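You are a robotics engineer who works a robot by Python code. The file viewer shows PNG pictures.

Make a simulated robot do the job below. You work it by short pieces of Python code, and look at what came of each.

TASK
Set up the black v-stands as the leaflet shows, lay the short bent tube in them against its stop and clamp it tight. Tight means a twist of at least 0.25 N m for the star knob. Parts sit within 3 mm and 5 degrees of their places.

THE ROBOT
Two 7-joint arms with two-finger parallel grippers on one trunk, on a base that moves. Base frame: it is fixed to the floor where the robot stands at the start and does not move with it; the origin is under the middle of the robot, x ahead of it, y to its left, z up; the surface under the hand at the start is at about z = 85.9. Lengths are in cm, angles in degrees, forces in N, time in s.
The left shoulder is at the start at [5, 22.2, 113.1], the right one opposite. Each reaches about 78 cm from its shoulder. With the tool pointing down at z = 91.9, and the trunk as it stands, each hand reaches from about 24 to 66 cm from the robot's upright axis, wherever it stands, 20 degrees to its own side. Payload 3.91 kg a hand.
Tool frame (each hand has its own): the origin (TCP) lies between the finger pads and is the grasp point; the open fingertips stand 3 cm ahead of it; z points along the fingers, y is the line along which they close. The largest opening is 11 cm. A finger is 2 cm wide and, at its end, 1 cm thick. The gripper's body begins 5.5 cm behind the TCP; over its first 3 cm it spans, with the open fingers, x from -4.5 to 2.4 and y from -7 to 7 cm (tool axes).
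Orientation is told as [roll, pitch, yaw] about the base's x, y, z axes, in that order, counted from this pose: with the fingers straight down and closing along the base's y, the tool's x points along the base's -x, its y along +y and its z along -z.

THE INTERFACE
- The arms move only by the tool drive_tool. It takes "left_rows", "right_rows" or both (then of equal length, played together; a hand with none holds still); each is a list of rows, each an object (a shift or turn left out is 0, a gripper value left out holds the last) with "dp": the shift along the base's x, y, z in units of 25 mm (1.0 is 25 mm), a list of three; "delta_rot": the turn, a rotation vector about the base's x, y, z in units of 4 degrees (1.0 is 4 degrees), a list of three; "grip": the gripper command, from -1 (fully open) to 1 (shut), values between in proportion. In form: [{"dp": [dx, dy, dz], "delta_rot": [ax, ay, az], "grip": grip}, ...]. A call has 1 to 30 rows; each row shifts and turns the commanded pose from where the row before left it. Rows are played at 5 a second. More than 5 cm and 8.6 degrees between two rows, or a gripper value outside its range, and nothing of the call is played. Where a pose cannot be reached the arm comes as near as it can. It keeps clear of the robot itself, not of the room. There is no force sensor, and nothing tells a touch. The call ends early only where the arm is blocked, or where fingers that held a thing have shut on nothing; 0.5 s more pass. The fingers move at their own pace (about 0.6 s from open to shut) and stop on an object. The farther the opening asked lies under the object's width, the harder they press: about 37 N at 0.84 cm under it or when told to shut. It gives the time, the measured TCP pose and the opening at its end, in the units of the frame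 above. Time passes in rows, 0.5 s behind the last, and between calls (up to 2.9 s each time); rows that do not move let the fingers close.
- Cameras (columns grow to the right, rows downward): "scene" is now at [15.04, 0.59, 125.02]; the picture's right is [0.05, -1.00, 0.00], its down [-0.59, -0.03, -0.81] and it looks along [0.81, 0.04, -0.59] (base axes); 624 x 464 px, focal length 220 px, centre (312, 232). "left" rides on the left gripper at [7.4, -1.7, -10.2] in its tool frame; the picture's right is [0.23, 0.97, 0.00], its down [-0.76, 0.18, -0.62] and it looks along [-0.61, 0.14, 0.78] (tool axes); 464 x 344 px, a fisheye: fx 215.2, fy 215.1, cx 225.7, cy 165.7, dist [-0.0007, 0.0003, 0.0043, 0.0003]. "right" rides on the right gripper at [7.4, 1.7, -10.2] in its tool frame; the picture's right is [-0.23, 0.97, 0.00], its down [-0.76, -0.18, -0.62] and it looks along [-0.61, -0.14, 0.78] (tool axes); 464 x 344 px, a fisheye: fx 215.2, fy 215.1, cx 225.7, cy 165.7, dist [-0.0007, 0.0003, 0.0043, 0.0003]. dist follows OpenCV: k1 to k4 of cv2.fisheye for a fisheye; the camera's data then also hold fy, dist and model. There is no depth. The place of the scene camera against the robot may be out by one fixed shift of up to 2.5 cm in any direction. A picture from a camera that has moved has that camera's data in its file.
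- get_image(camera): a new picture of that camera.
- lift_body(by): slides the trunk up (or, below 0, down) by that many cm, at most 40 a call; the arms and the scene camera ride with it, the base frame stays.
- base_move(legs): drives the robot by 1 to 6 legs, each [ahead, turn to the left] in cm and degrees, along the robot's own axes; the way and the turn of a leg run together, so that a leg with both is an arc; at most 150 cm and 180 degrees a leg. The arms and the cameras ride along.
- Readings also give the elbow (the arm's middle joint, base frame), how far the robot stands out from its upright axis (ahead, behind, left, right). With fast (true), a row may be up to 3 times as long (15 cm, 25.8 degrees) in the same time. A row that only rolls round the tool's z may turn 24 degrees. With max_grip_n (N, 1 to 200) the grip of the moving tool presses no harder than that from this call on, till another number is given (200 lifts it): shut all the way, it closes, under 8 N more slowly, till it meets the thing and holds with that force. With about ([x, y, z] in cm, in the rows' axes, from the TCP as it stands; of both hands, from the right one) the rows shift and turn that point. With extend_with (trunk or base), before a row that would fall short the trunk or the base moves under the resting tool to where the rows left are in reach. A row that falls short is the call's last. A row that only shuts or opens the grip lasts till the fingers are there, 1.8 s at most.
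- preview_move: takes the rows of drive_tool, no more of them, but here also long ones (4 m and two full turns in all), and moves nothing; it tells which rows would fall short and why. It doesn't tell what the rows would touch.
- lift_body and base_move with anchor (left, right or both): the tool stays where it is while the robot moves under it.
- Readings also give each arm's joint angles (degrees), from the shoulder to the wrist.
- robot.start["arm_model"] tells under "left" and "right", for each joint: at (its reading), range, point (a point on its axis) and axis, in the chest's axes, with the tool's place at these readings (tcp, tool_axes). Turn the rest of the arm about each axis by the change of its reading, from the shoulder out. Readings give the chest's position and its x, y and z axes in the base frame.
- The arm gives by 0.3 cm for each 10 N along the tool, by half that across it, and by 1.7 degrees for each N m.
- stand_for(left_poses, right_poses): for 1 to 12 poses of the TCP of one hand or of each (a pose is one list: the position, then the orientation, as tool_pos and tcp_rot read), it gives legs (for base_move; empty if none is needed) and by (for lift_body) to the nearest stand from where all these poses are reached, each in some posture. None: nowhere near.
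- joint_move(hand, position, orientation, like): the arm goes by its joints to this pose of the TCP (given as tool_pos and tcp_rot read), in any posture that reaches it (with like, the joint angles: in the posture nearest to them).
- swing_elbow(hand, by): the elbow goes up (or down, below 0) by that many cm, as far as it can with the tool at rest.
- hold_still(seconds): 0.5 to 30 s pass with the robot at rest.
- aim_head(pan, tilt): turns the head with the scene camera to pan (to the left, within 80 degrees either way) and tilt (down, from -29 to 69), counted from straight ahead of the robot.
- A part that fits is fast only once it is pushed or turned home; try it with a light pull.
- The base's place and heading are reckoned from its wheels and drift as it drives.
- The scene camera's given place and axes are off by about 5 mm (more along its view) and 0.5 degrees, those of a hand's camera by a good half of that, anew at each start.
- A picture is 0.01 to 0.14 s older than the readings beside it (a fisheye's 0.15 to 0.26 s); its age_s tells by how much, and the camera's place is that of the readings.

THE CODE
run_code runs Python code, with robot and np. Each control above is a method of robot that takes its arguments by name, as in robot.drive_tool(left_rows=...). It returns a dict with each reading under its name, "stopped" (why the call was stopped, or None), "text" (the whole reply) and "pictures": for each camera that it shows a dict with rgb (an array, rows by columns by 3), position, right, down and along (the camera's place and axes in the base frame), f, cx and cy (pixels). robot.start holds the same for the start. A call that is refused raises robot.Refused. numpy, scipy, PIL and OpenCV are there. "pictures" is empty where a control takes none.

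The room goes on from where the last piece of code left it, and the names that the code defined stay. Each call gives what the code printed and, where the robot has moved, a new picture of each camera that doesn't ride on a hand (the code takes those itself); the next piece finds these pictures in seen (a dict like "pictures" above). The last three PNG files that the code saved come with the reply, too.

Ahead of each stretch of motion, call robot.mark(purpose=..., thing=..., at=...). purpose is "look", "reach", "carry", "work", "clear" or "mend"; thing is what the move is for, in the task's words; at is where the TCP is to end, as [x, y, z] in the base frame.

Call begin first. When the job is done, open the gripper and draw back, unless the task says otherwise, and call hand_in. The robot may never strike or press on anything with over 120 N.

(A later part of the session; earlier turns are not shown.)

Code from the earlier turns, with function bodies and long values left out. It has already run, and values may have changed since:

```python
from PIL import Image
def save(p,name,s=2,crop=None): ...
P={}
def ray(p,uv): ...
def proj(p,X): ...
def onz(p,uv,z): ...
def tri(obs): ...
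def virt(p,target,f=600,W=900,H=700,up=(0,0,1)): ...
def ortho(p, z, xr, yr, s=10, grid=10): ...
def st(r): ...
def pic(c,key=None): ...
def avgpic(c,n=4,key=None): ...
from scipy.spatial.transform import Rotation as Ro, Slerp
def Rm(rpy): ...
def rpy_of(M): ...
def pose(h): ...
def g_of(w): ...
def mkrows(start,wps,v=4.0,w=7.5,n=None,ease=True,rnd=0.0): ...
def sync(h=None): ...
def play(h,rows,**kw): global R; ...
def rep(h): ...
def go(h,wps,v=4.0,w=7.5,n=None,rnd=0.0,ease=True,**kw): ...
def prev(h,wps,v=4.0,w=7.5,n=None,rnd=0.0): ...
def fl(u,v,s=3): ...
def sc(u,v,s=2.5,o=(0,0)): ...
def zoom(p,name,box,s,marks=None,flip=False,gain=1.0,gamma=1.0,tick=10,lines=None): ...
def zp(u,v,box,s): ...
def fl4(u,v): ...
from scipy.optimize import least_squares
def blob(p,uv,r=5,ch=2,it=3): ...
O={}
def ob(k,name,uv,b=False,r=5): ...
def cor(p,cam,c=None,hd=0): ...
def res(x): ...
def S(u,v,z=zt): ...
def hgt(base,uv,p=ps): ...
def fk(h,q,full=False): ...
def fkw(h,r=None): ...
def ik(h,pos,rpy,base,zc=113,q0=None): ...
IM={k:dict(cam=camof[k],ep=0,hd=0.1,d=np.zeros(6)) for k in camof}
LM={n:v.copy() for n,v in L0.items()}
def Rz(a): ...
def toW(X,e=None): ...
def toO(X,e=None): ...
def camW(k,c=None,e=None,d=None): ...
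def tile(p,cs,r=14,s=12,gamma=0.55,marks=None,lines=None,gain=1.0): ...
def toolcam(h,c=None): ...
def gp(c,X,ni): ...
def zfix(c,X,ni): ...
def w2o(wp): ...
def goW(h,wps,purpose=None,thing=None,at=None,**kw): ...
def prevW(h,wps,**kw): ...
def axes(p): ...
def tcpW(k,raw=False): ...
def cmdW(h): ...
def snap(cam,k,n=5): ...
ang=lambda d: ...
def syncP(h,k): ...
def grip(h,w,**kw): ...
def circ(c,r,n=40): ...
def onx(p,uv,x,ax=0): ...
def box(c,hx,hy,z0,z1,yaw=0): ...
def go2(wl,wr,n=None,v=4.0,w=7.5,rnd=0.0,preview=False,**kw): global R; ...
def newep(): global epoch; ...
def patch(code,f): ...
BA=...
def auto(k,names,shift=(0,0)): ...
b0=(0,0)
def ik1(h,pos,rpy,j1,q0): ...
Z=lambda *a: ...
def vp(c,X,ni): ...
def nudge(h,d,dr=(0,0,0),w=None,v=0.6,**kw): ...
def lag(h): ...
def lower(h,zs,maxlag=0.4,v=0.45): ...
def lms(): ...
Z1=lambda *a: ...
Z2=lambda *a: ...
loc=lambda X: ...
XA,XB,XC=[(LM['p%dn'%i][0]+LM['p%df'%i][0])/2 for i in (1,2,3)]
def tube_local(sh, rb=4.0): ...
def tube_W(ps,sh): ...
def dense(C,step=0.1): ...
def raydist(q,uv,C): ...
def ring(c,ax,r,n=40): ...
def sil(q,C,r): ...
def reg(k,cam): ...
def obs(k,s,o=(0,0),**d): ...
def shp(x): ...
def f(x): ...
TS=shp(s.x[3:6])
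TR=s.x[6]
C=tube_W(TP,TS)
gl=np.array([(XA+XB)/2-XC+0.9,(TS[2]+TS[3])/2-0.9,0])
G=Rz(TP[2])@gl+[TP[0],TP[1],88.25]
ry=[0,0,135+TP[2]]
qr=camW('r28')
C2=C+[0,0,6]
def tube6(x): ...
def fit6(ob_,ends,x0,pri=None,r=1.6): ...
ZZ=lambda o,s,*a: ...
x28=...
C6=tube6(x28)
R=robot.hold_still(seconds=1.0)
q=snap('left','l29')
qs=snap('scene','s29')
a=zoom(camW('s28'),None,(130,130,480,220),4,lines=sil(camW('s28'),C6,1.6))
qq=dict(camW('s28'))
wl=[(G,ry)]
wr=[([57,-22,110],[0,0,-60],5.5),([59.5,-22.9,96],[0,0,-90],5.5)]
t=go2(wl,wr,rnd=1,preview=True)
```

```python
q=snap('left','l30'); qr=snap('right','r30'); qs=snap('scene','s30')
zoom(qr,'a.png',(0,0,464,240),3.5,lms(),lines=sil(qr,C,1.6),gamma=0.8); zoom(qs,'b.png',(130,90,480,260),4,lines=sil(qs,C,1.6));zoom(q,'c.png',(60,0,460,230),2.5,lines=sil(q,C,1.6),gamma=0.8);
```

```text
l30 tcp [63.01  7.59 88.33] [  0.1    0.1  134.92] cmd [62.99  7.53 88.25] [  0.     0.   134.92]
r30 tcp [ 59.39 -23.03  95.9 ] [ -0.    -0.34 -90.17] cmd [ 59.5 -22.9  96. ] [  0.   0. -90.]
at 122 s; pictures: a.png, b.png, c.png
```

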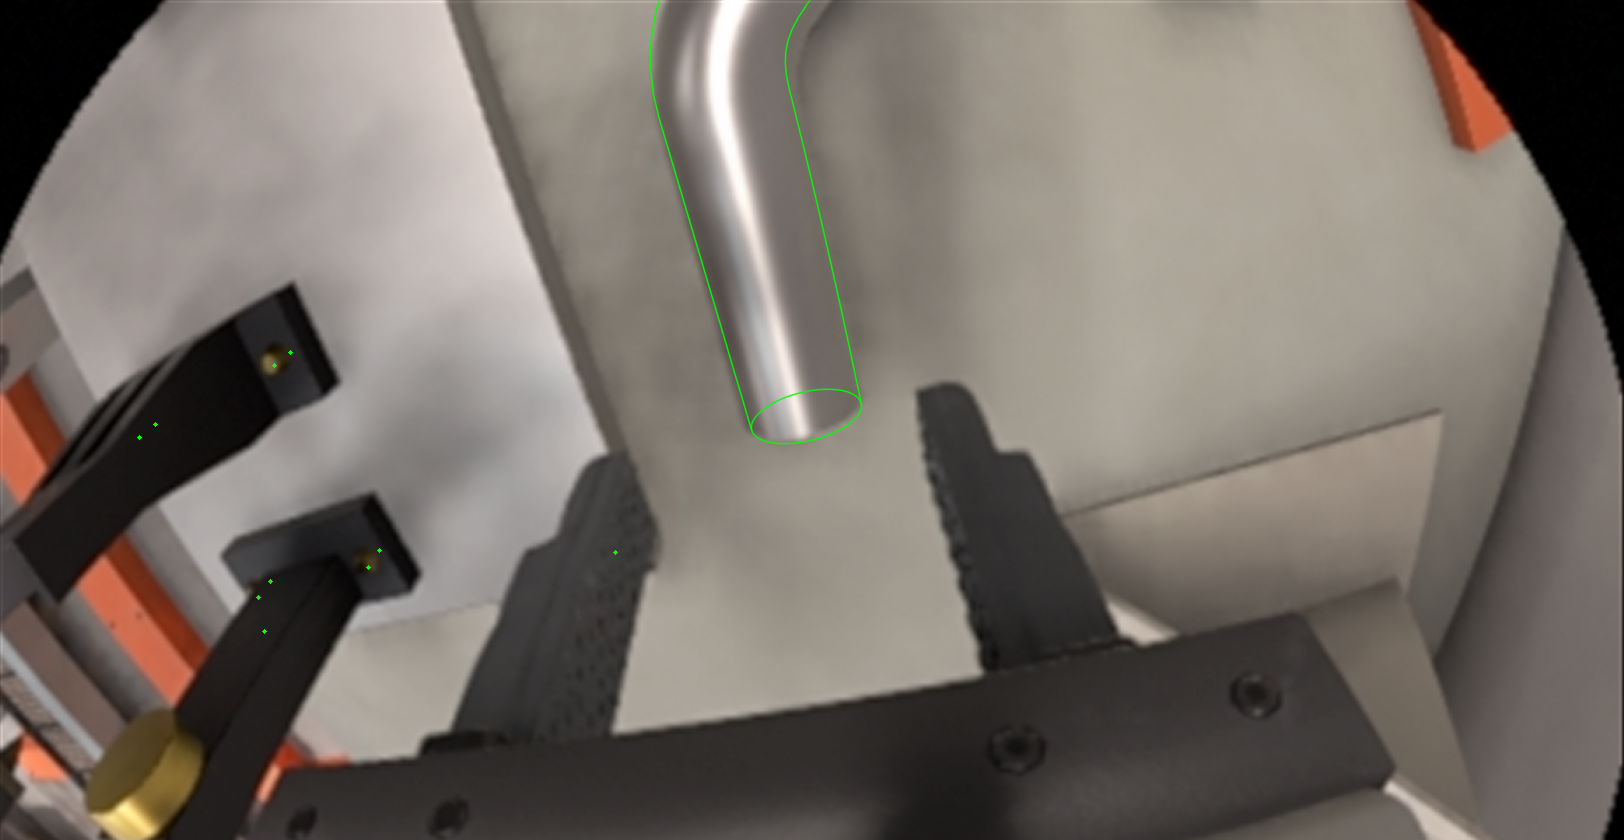

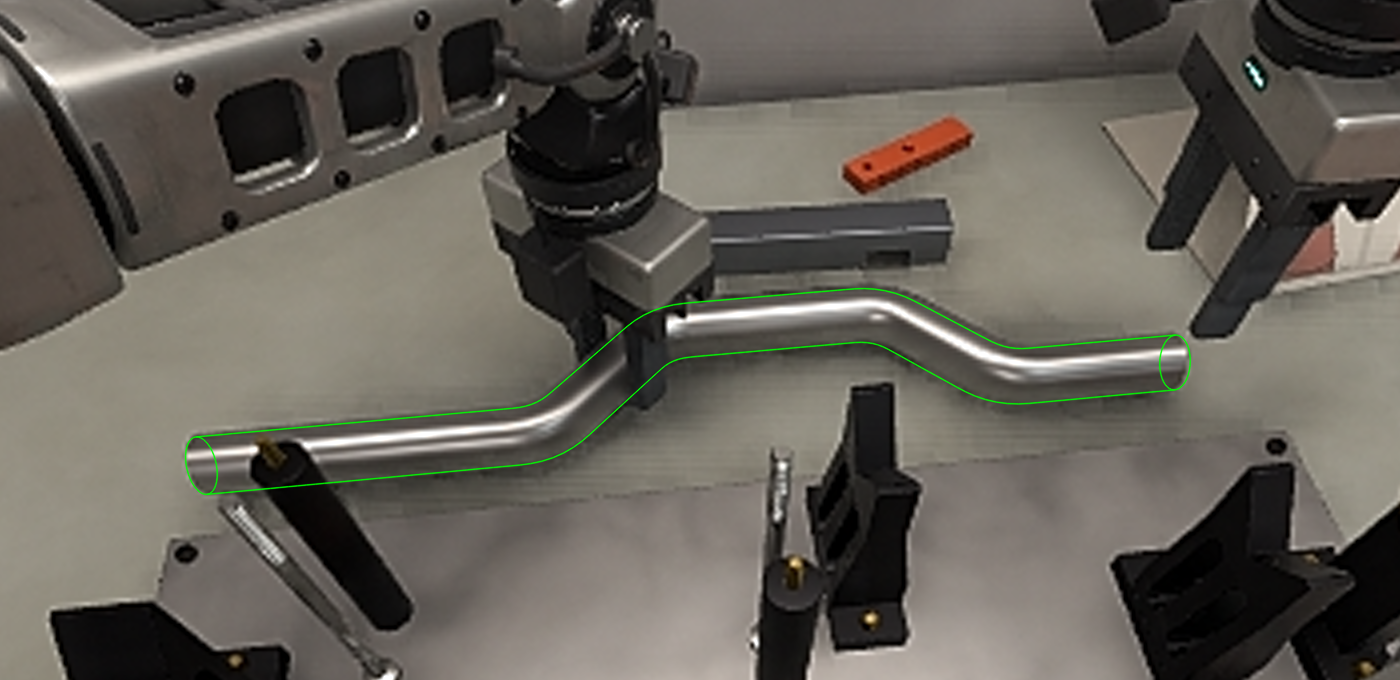

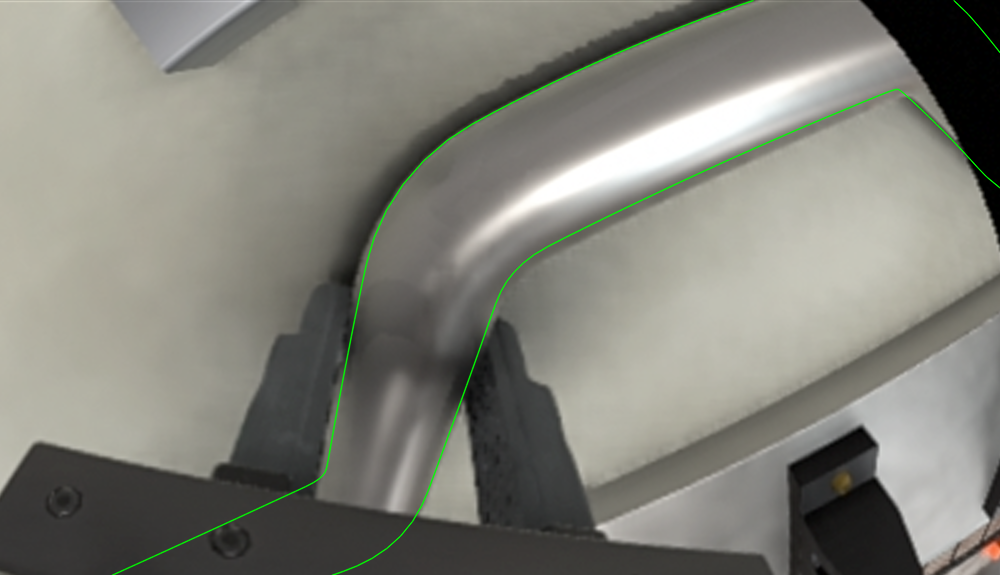

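```python
GR=np.array([59.55,-22.9,88.45])
goW('right',[(GR,[0,0,-90],5.0)],'reach','short bent tube',v=2.8); print(R['right_elbow'])
grip('right',0)
qr=snap('right','r31')
zoom(qr,'a.png',(100,0,400,240),4,None,lines=sil(qr,C,1.6),gamma=0.8);
t=go2([(G+[0,0,10],ry),(G+[-3,1,18.5],ry)],[(GR+[0,0,10],[0,0,-90]),(GR+[-3,1,18.5],[0,0,-90])],preview=True)
for back in (6,8,10):
    b=np.array(R['chest position'][:2])-back*np.array([0.949,0.315]); b=[*b,18.4]
    print(back,ik('right',toO([41.87,-21.8,99.3]),[0,0,-90],b,119.6,R['right_joint angles']),ik('left',toO([45.26,8.7,99.3]),[0,0,135],b,119.6,R['left_joint angles']))
```

```text
t 123.0 right [58.95, -23.48, 88.15] [0.2, -0.3, -90.1] open 5.03 err [-0.01 -0.04 -0.3 ] q [97.0, 84.4, -122.2, 111.5, -99.4, 66.5, -42.7] trunk [-43.7, 4.5]
[39.57, -41.76, 118.87]
t 123.9 right [58.94, -23.47, 88.16] [0.1, -0.3, -90.1] open 3.34 err [-0.02 -0.03 -0.29] q [97.1, 84.4, -122.3, 111.5, -99.3, 66.6, -42.7] trunk [-43.7, 4.5]
r31 tcp [ 59.59 -22.99  88.39] [  0.03  -0.39 -90.18] cmd [ 59.55 -22.9   88.45] [  0.   0. -90.]
6 every row is in reach
6 (array([ 48., 106., -56., 144., -90.,  77., -30.]), 0.1, array([ 25.5 , -45.62, 124.88])) (array([  99.,    3., -101.,   96.,  -82.,   78.,   28.]), 0.0, array([ 34.33,  34.53, 123.82]))
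8 (array([ 28., 105., -38., 141., -88.,  74., -30.]), 0.0, array([ 25.84, -45.45, 126.28])) (array([  98.,    3., -101.,   92.,  -82.,   79.,   24.]), 0.0, array([ 32.51,  33.82, 123.51]))
10 (array([ 23., 100., -30., 137., -89.,  78., -29.]), 0.0, array([ 25.7 , -45.97, 124.24])) (array([  98.,    3., -101.,   87.,  -82.,   80.,   20.]), 0.0, array([ 30.72,  32.97, 123.17]))
at 124 s; pictures: scene, a.png
```

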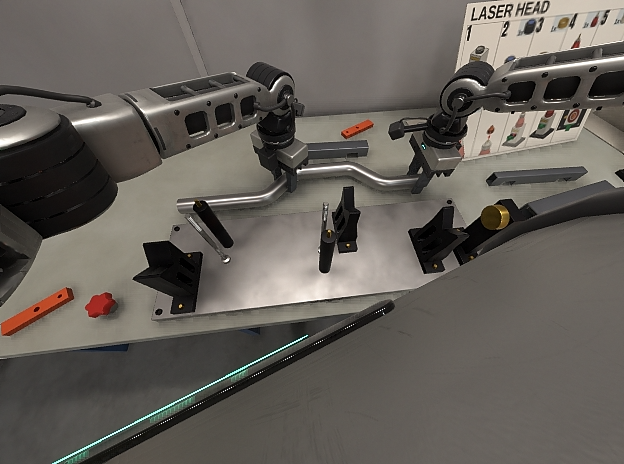

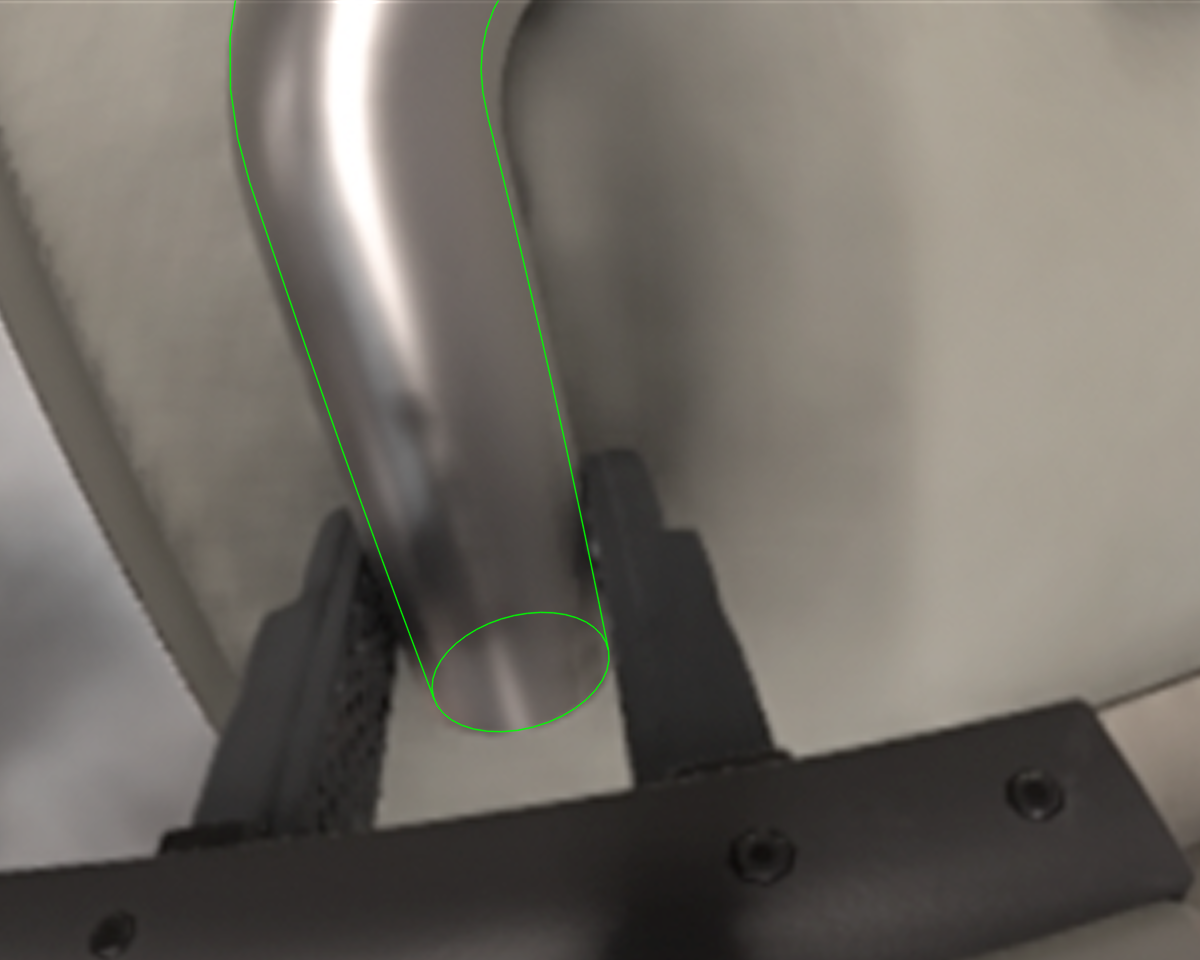

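```python
def rigid(steps,pivot=(0,0,0),**kw):
    out={}
    for h in ('left','right'):
        T,r=cmdW(h); out[h]=[]
        for s_ in steps:
            d,rv=(s_ if isinstance(s_,tuple) else (s_,(0,0,0)))
            A=Ro.from_rotvec(rv,degrees=True).as_matrix()
            out[h].append((A@(T-pivot)+pivot+np.array(d,float),rpy_of(A@Rm(r))))
    return go2(out['left'],out['right'],**kw)
steps=[[0,0,4],[-1,2,12],[-3.5,6.9,19.5]]
robot.mark(purpose='carry',thing='short bent tube',at=[44.6,8.1,99.3])
t=rigid(steps,v=3,rnd=0.8,preview=True)
if t.startswith('every'):
    rigid(steps,v=3,rnd=0.8)
    qs=snap('scene','s32'); C2=C+[-3.5,6.9,19.6]
    zoom(qs,'a.png',(0,0,624,300),2.5,lines=sil(qs,C2,1.67));
```

```text
9 every row is in reach
t 126.2 left [58.63, 14.04, 107.95] [-0.5, -0.2, 135.0] open 3.34 err [-0.13  0.14  0.2 ] q [97.7, 2.3, -85.9, 74.2, -84.1, 96.6, 9.2] trunk [-43.7, 4.5]
t 126.2 right [55.32, -16.71, 107.74] [0.0, 0.0, -90.1] open 3.34 err [-0.11 -0.16 -0.21] q [119.9, 82.2, -106.0, 125.8, -78.8, 98.7, -27.6] trunk [-43.7, 4.5]
at 126 s; pictures: scene, a.png
```

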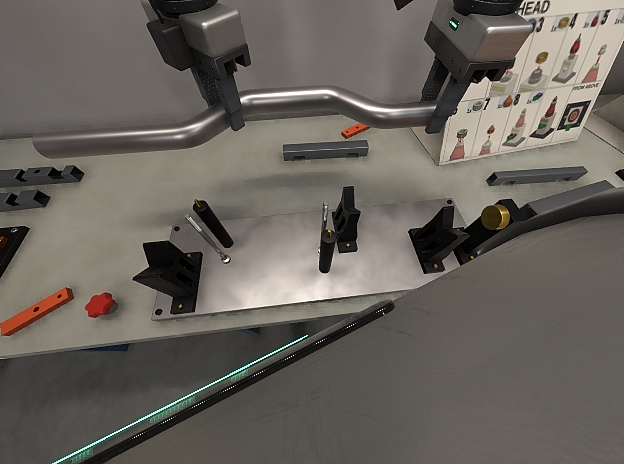

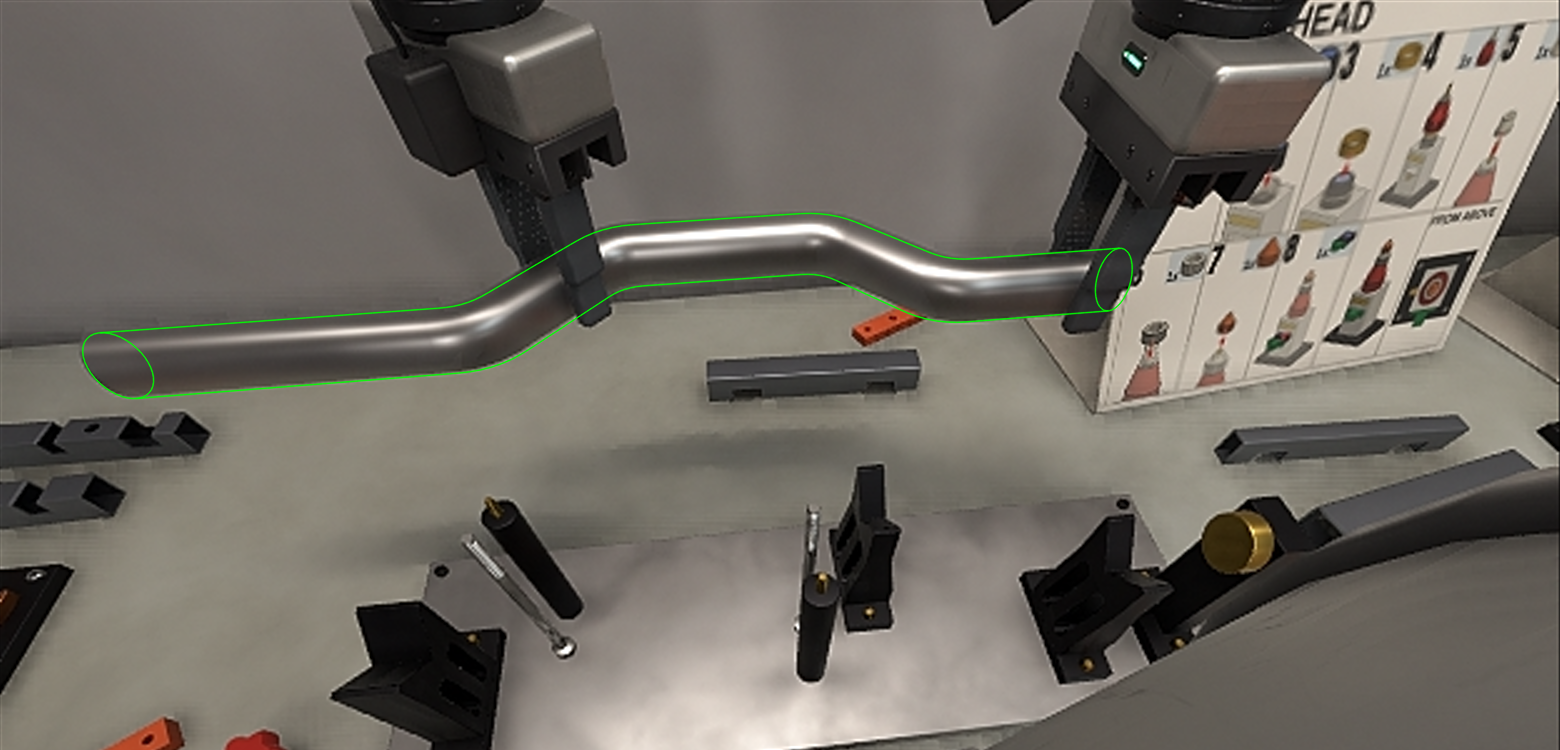

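```python
R=robot.base_move(legs=[[-15,0]]); st(R); newep(); sync()
q=snap('left','l33'); qr=snap('right','r33'); qs=snap('scene','s33')
auto('s33',['sFL','sBL']); 
zoom(q,'a.png',(0,0,464,230),3.5,lms(),gamma=0.7); zoom(qr,'b.png',(0,0,464,230),3.5,lms(),gamma=0.7); zoom(qs,'c.png',(0,0,624,300),2.5,lms(),gamma=0.7);
```

```text
t 127.8 stopped None
left [44.58, 9.27, 107.98] [-0.4, -0.2, 135.1] open 3.34 q [97.7, 2.2, -85.9, 74.0, -84.2, 96.5, 9.1] elb [25.92, 30.93, 123.86]
right [41.24, -21.26, 107.62] [0.0, 0.0, -90.0] open 3.34 q [119.8, 82.1, -106.0, 125.7, -78.8, 98.7, -27.7] elb [26.28, -45.63, 122.01]
base [-0.13, -0.21, 18.6] trunk [-43.7, 4.6] out [52.4, 29.3, 29.3, 57.8] head [-24.9, 60.1]
l33 tcp [ 45.13   9.89 107.99] [ -0.41  -0.22 135.06] cmd [ 45.29   9.86 107.98] [ -0.4   -0.2  134.89]
r33 tcp [ 41.77 -20.65 107.88] [ -0.03   0.01 -90.15] cmd [ 41.84 -20.66 107.62] [  0.     0.   -90.21]
sFL [-0.4 -0.8]; sBL [-2.8  1.8];
at 128 s; pictures: scene, a.png, b.png, c.png
```

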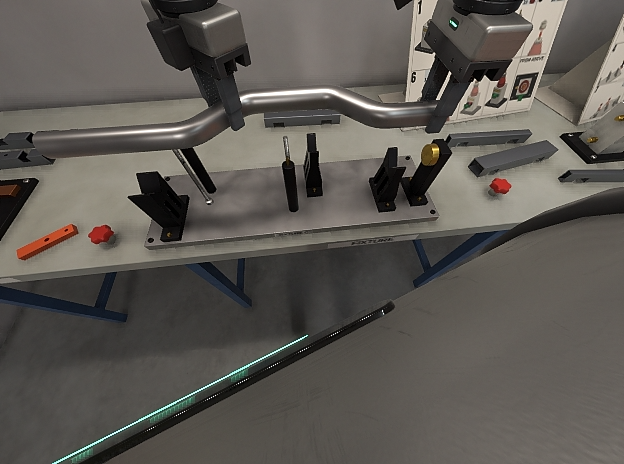

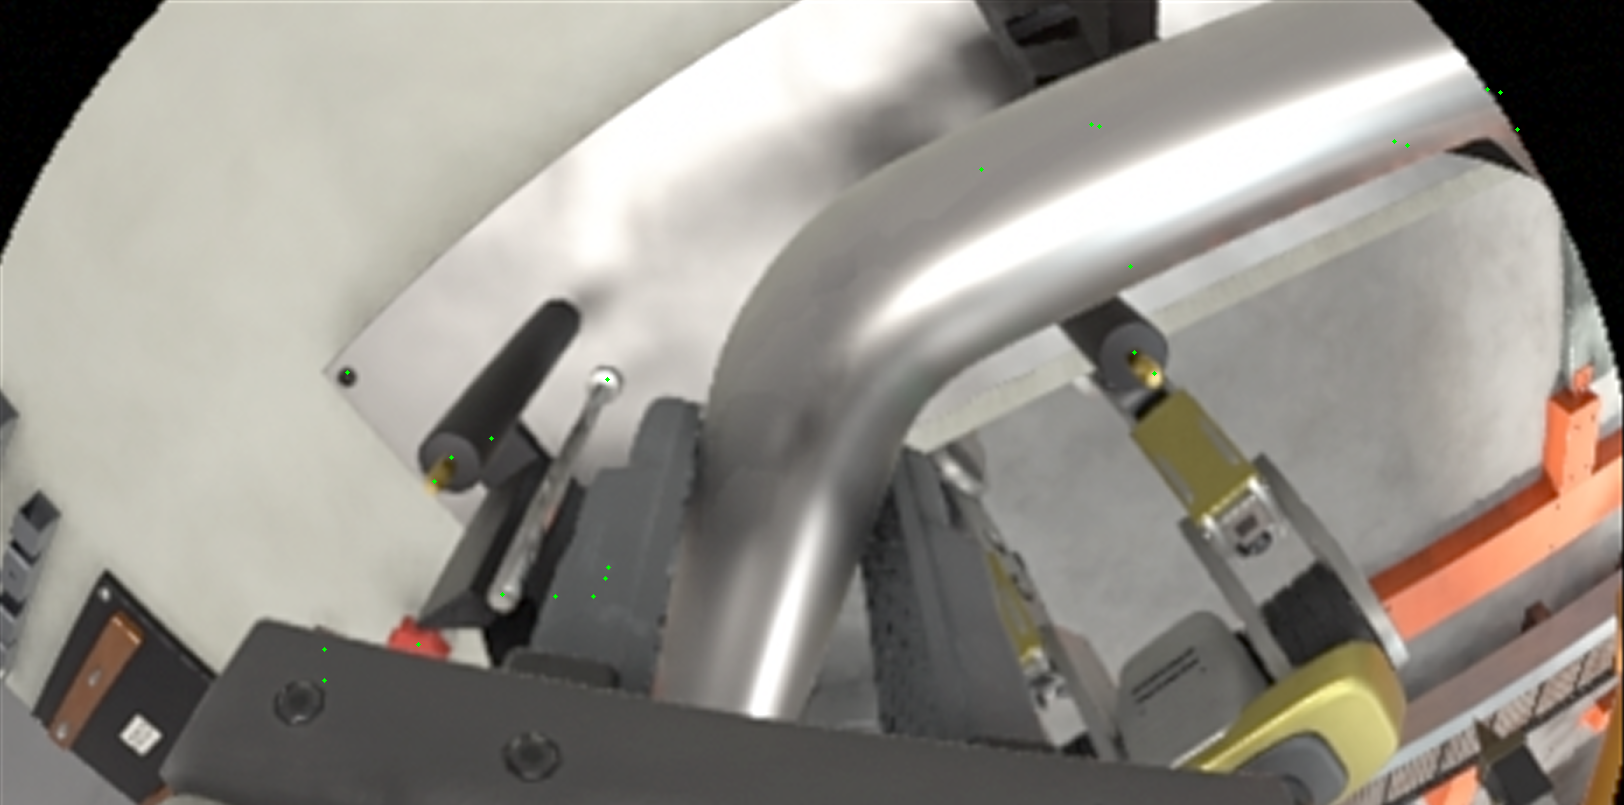

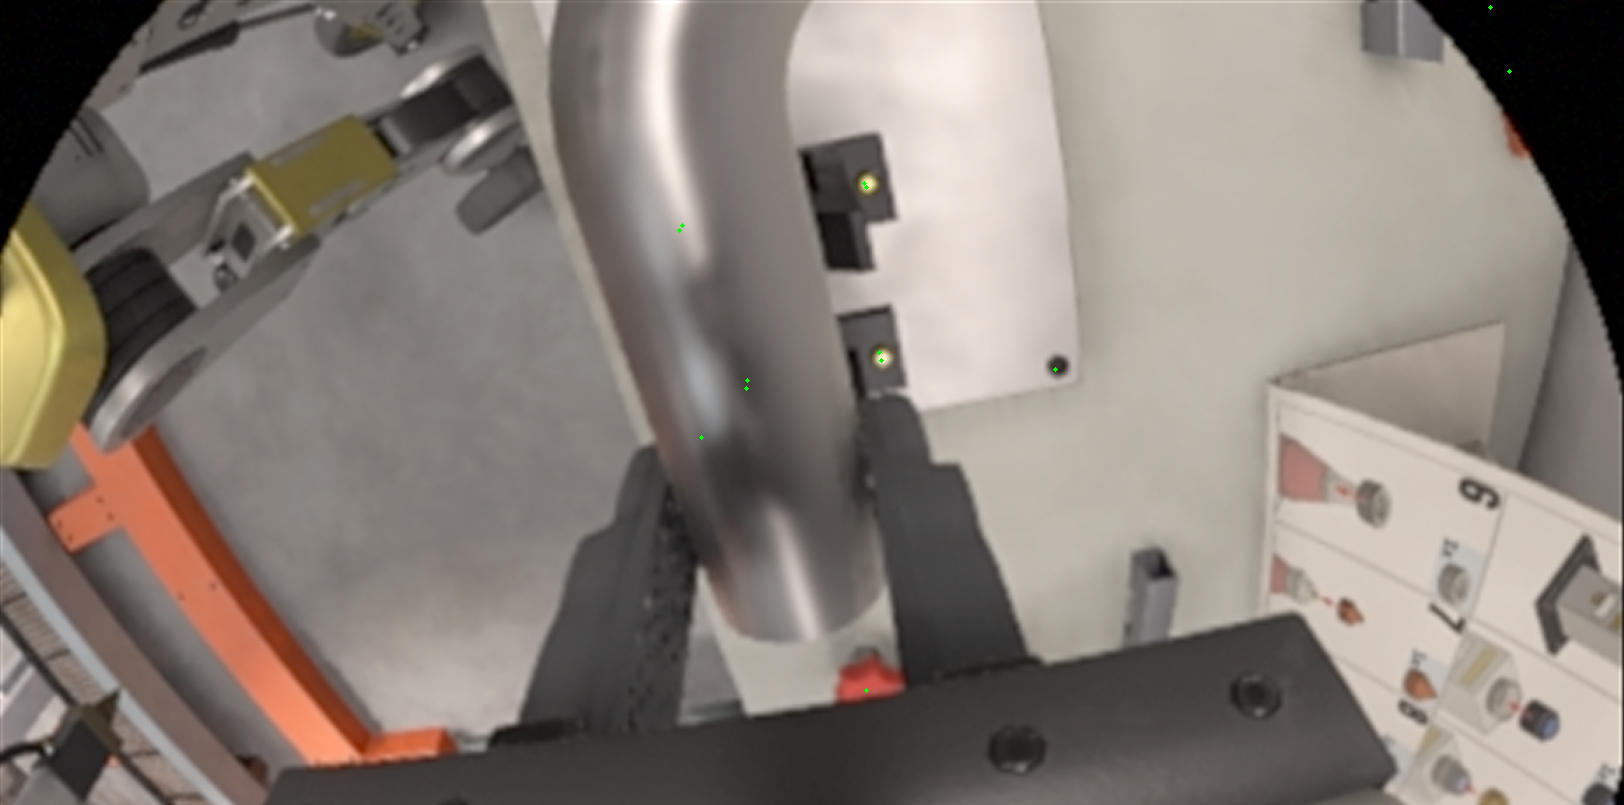

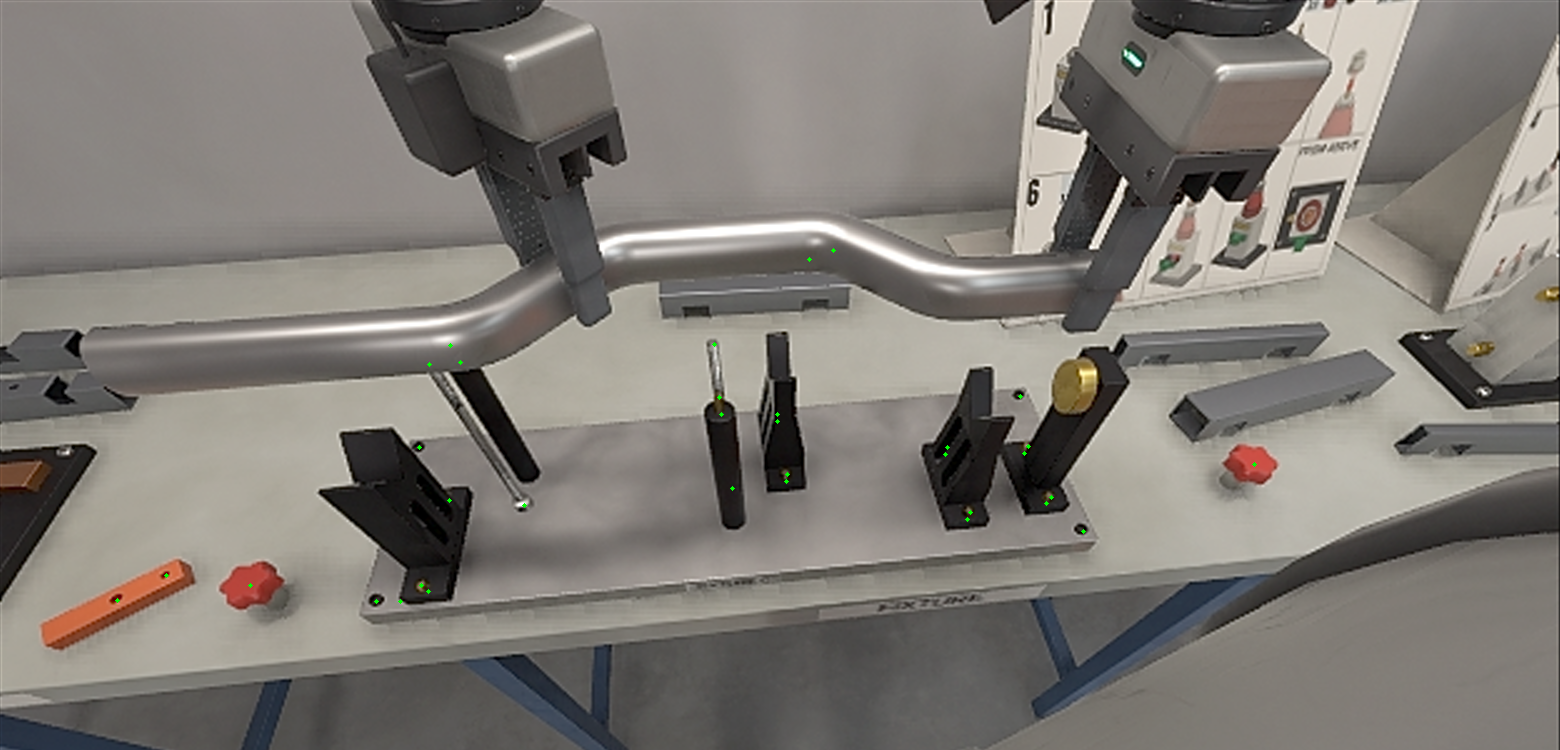

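```python
del O[('s33','sBL')]; auto('s33',['sFR','sBR']); obs('s33',2.5,st1e=(165,575),st1h=(116,599),stud2t=(712,344),stud1b=(522,503),post2t=(719,412),k2=(1251,462))
auto('l33',['sBL']); obs('l33',3.5,stud1b=(605,381),stud1t=(502,599),post1t=(449,463),heel1t=(429,489),post2t=(1134,356),heel2t=(1155,381))
auto('r33',['sBR']); obs('r33',3.5,tp3f=(869,184),tp4f=(883,358))
obs('r30',3.5,tp3f=(268,363),tp4f=(362,565))
BA()
from scipy.ndimage import map_coordinates
def edges(k,C,r,rng=2.5,skip=()):
    q=camW(k); g=P[k]['rgb'].astype(float); out=[]
    for Ls in sil(q,C,r)[:2]:
        uv=proj(q,Ls); t=np.gradient(uv,axis=0); t/=np.linalg.norm(t,axis=1)[:,None]; n=np.c_[-t[:,1],t[:,0]]
        for i in range(2,len(uv)-2):
            u=uv[i]
            if not(4<u[0]<g.shape[1]-5 and 4<u[1]<g.shape[0]-5) or any(a<u[0]<c and b<u[1]<d for a,b,c,d in skip): continue
            if IM[k]['cam']!='scene' and (np.hypot(u[0]-226,u[1]-166)>225 or u[1]>175): continue
            s=np.arange(-rng,rng+.01,0.1); pp=u+np.outer(s,n[i])
            v=np.stack([map_coordinates(g[...,c],[pp[:,1]+.5*n[i,1],pp[:,0]+.5*n[i,0]],order=1)-map_coordinates(g[...,c],[pp[:,1]-.5*n[i,1],pp[:,0]-.5*n[i,0]],order=1) for c in range(3)],1)
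            m=np.linalg.norm(v,axis=1); j=m.argmax()
            if m[j]>25 and 1<j<len(s)-2: out.append(pp[j])
    return out
def fitauto(ks,ends,x0,skip={},shape=False,it=3):
    global TS
    Q={k:camW(k) for k in list(ks)+[e[0] for e in ends]}; x=np.r_[x0,TS[0],TS[2],TS[4],TR]; xi=x.copy()
    cur=lambda x:(tube_local(shp(x[6:9]))-gl)@Ro.from_rotvec(x[3:6],degrees=True).as_matrix().T+x[:3]
    for n_ in range(it):
        E={k:edges(k,cur(x),x[9],4 if n_==0 else 2.2,skip.get(IM[k]['cam'],())) for k in ks}
        def f(x):
            C=cur(x); res=[raydist(Q[k],E[k],C)-x[9] for k in ks if len(E[k])]
            for k,uv,i in ends:
                g=ring(C[i],C[1]-C[0],x[9]); res.append(3*raydist(Q[k],uv,g[g[:,2]>C[i][2]]))
            res.append((x[6:]-xi[6:])*(0.05 if shape else 100))
            return np.concatenate(res)
        s=least_squares(f,x,loss='cauchy',f_scale=0.08,max_nfev=12); x=s.x
    print('fit',x,'n',{k:len(E[k]) for k in ks},'mad',np.median(np.abs(s.fun)).round(3),'ends',s.fun[-4-sum(len(e[1]) for e in ends):-4]/3)
    return x,cur(x)
TR=1.67
SK={'left':[(0,110,464,344)],'right':[(0,112,464,344)]}
x33,C6=fitauto(['l33','r33','s33'],[('r33',ZZ(b0,3.5,(800,642),(760,640),(850,625)),0),('s33',ZZ(b0,2.5,(81,347)),-1)],np.array([45.2,9.9,106.1,0,0,0]),SK,shape=True)
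def seats(C):
    D=dense(C); return np.array([D[np.abs(D[:,1]-LM[n][1]).argmin()]-[X,LM[n][1],0] for n,X in (('p1n',XA),('p2n',XB),('p3n',XC))])
print(seats(C6),C6[0],tcpW('r33')[0],tcpW('l33')[0])
zoom(camW('r33'),'b.png',(100,0,400,230),3.5,lines=sil(camW('r33'),C6,x33[9])); zoom(camW('s33'),'c.png',(0,50,500,200),3,lines=sil(camW('s33'),C6,x33[9]));
```

```text
sFR [-1.2 -1.1]; sBR [-0.9 -0.9]; 
sBL [-0.4  1.2]; 
sBR [ 0.7 -1. ]; 
cost 82.1 696 {'scene': array([ 0.56, -0.28,  0.55, -0.46, -0.27, -0.02, -0.81,  0.29, -0.78]), 'left': array([ 0.05, -0.03,  0.48,  0.01,  0.31, -0.08]), 'right': array([0.17, 0.05, 0.5 , 0.07, 0.19, 0.09])} EP [ 0.63  0.47 -0.33] d s33 [-0.05 -0.02  0.04 -0.01  0.14 -0.  ] zplate 86.73
fit [ 45.11   9.94 106.16   0.18  -0.49  -0.14  10.14  30.14  56.12   1.68] n {'l33': 37, 'r33': 26, 's33': 191} mad 0.027 ends [0.   0.01 0.01 0.  ]
[[ -0.11   0.03 106.17]
 [ -0.19   0.01 106.14]
 [ -0.22  -0.01 106.04]] [ 41.63 -22.93 106.03] [ 41.67 -20.75 107.88] [ 45.17   9.79 107.87]
at 128 s; pictures: b.png, c.png
```

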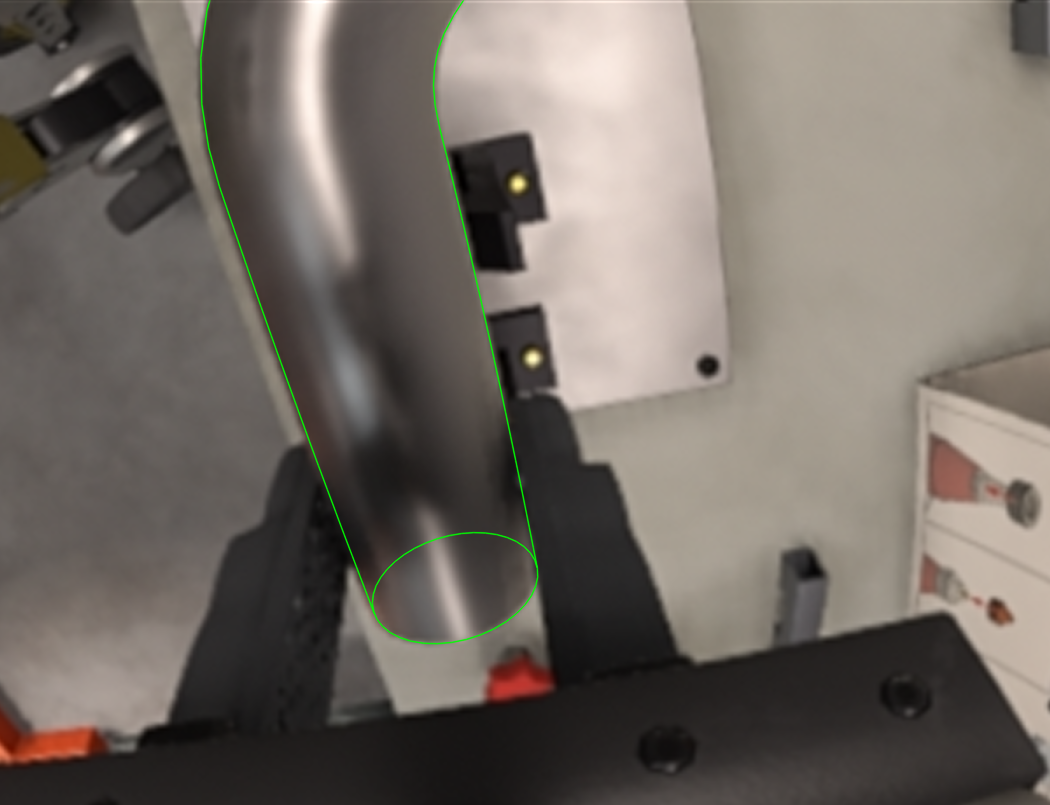

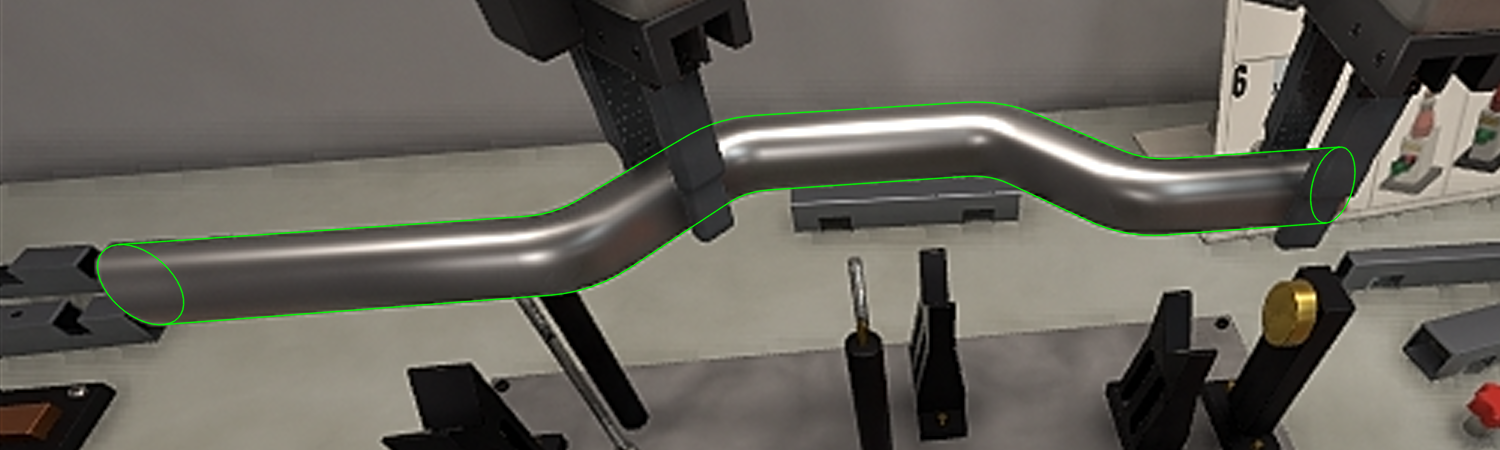

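```python
TS=shp(x33[6:9]); TR=1.67
robot.mark(purpose='carry',thing='short bent tube',at=[44.6,8.1,99.3])
steps=[[0.18,-0.5,-3],[0.18,-0.8,-8.0]]
if rigid(steps,v=2,preview=True).startswith('every'): rigid(steps,v=2)
```

```text
6 every row is in reach
t 129.5 left [44.8, 8.4, 100.0] [-0.5, -0.3, 135.0] open 3.34 err [ 0.04 -0.07  0.02] q [90.3, 0.9, -91.4, 74.2, -89.8, 89.2, 10.0] trunk [-43.7, 4.6]
t 129.5 right [41.44, -22.31, 99.78] [0.1, -0.1, -90.0] open 3.34 err [ 0.02 -0.25  0.16] q [109.2, 85.2, -111.5, 127.2, -90.4, 87.2, -29.8] trunk [-43.7, 4.6]
at 129 s; pictures: scene
```

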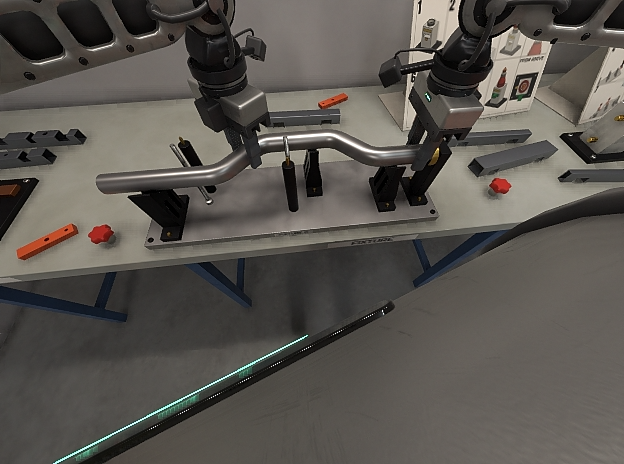

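```python
q=snap('left','l34'); qr=snap('right','r34'); qs=snap('scene','s34')
YS=LM['p4n'][1]+1.8
zoom(q,'a.png',(0,0,464,230),3.5,lms(),gamma=0.7); zoom(qr,'b.png',(100,0,400,230),4.5,lms(),gamma=0.7); zoom(qs,'c.png',(80,90,500,260),3.7,None,gamma=0.7);
```

```text
l34 tcp [45.46  8.9  99.99] [ -0.51  -0.31 134.86] cmd [45.45  8.94 99.98] [ -0.4   -0.2  134.77]
r34 tcp [ 41.94 -21.67  99.92] [  0.14  -0.25 -90.37] cmd [ 41.93 -21.57  99.62] [  0.     0.   -90.33]
at 129 s; pictures: a.png, b.png, c.png
```

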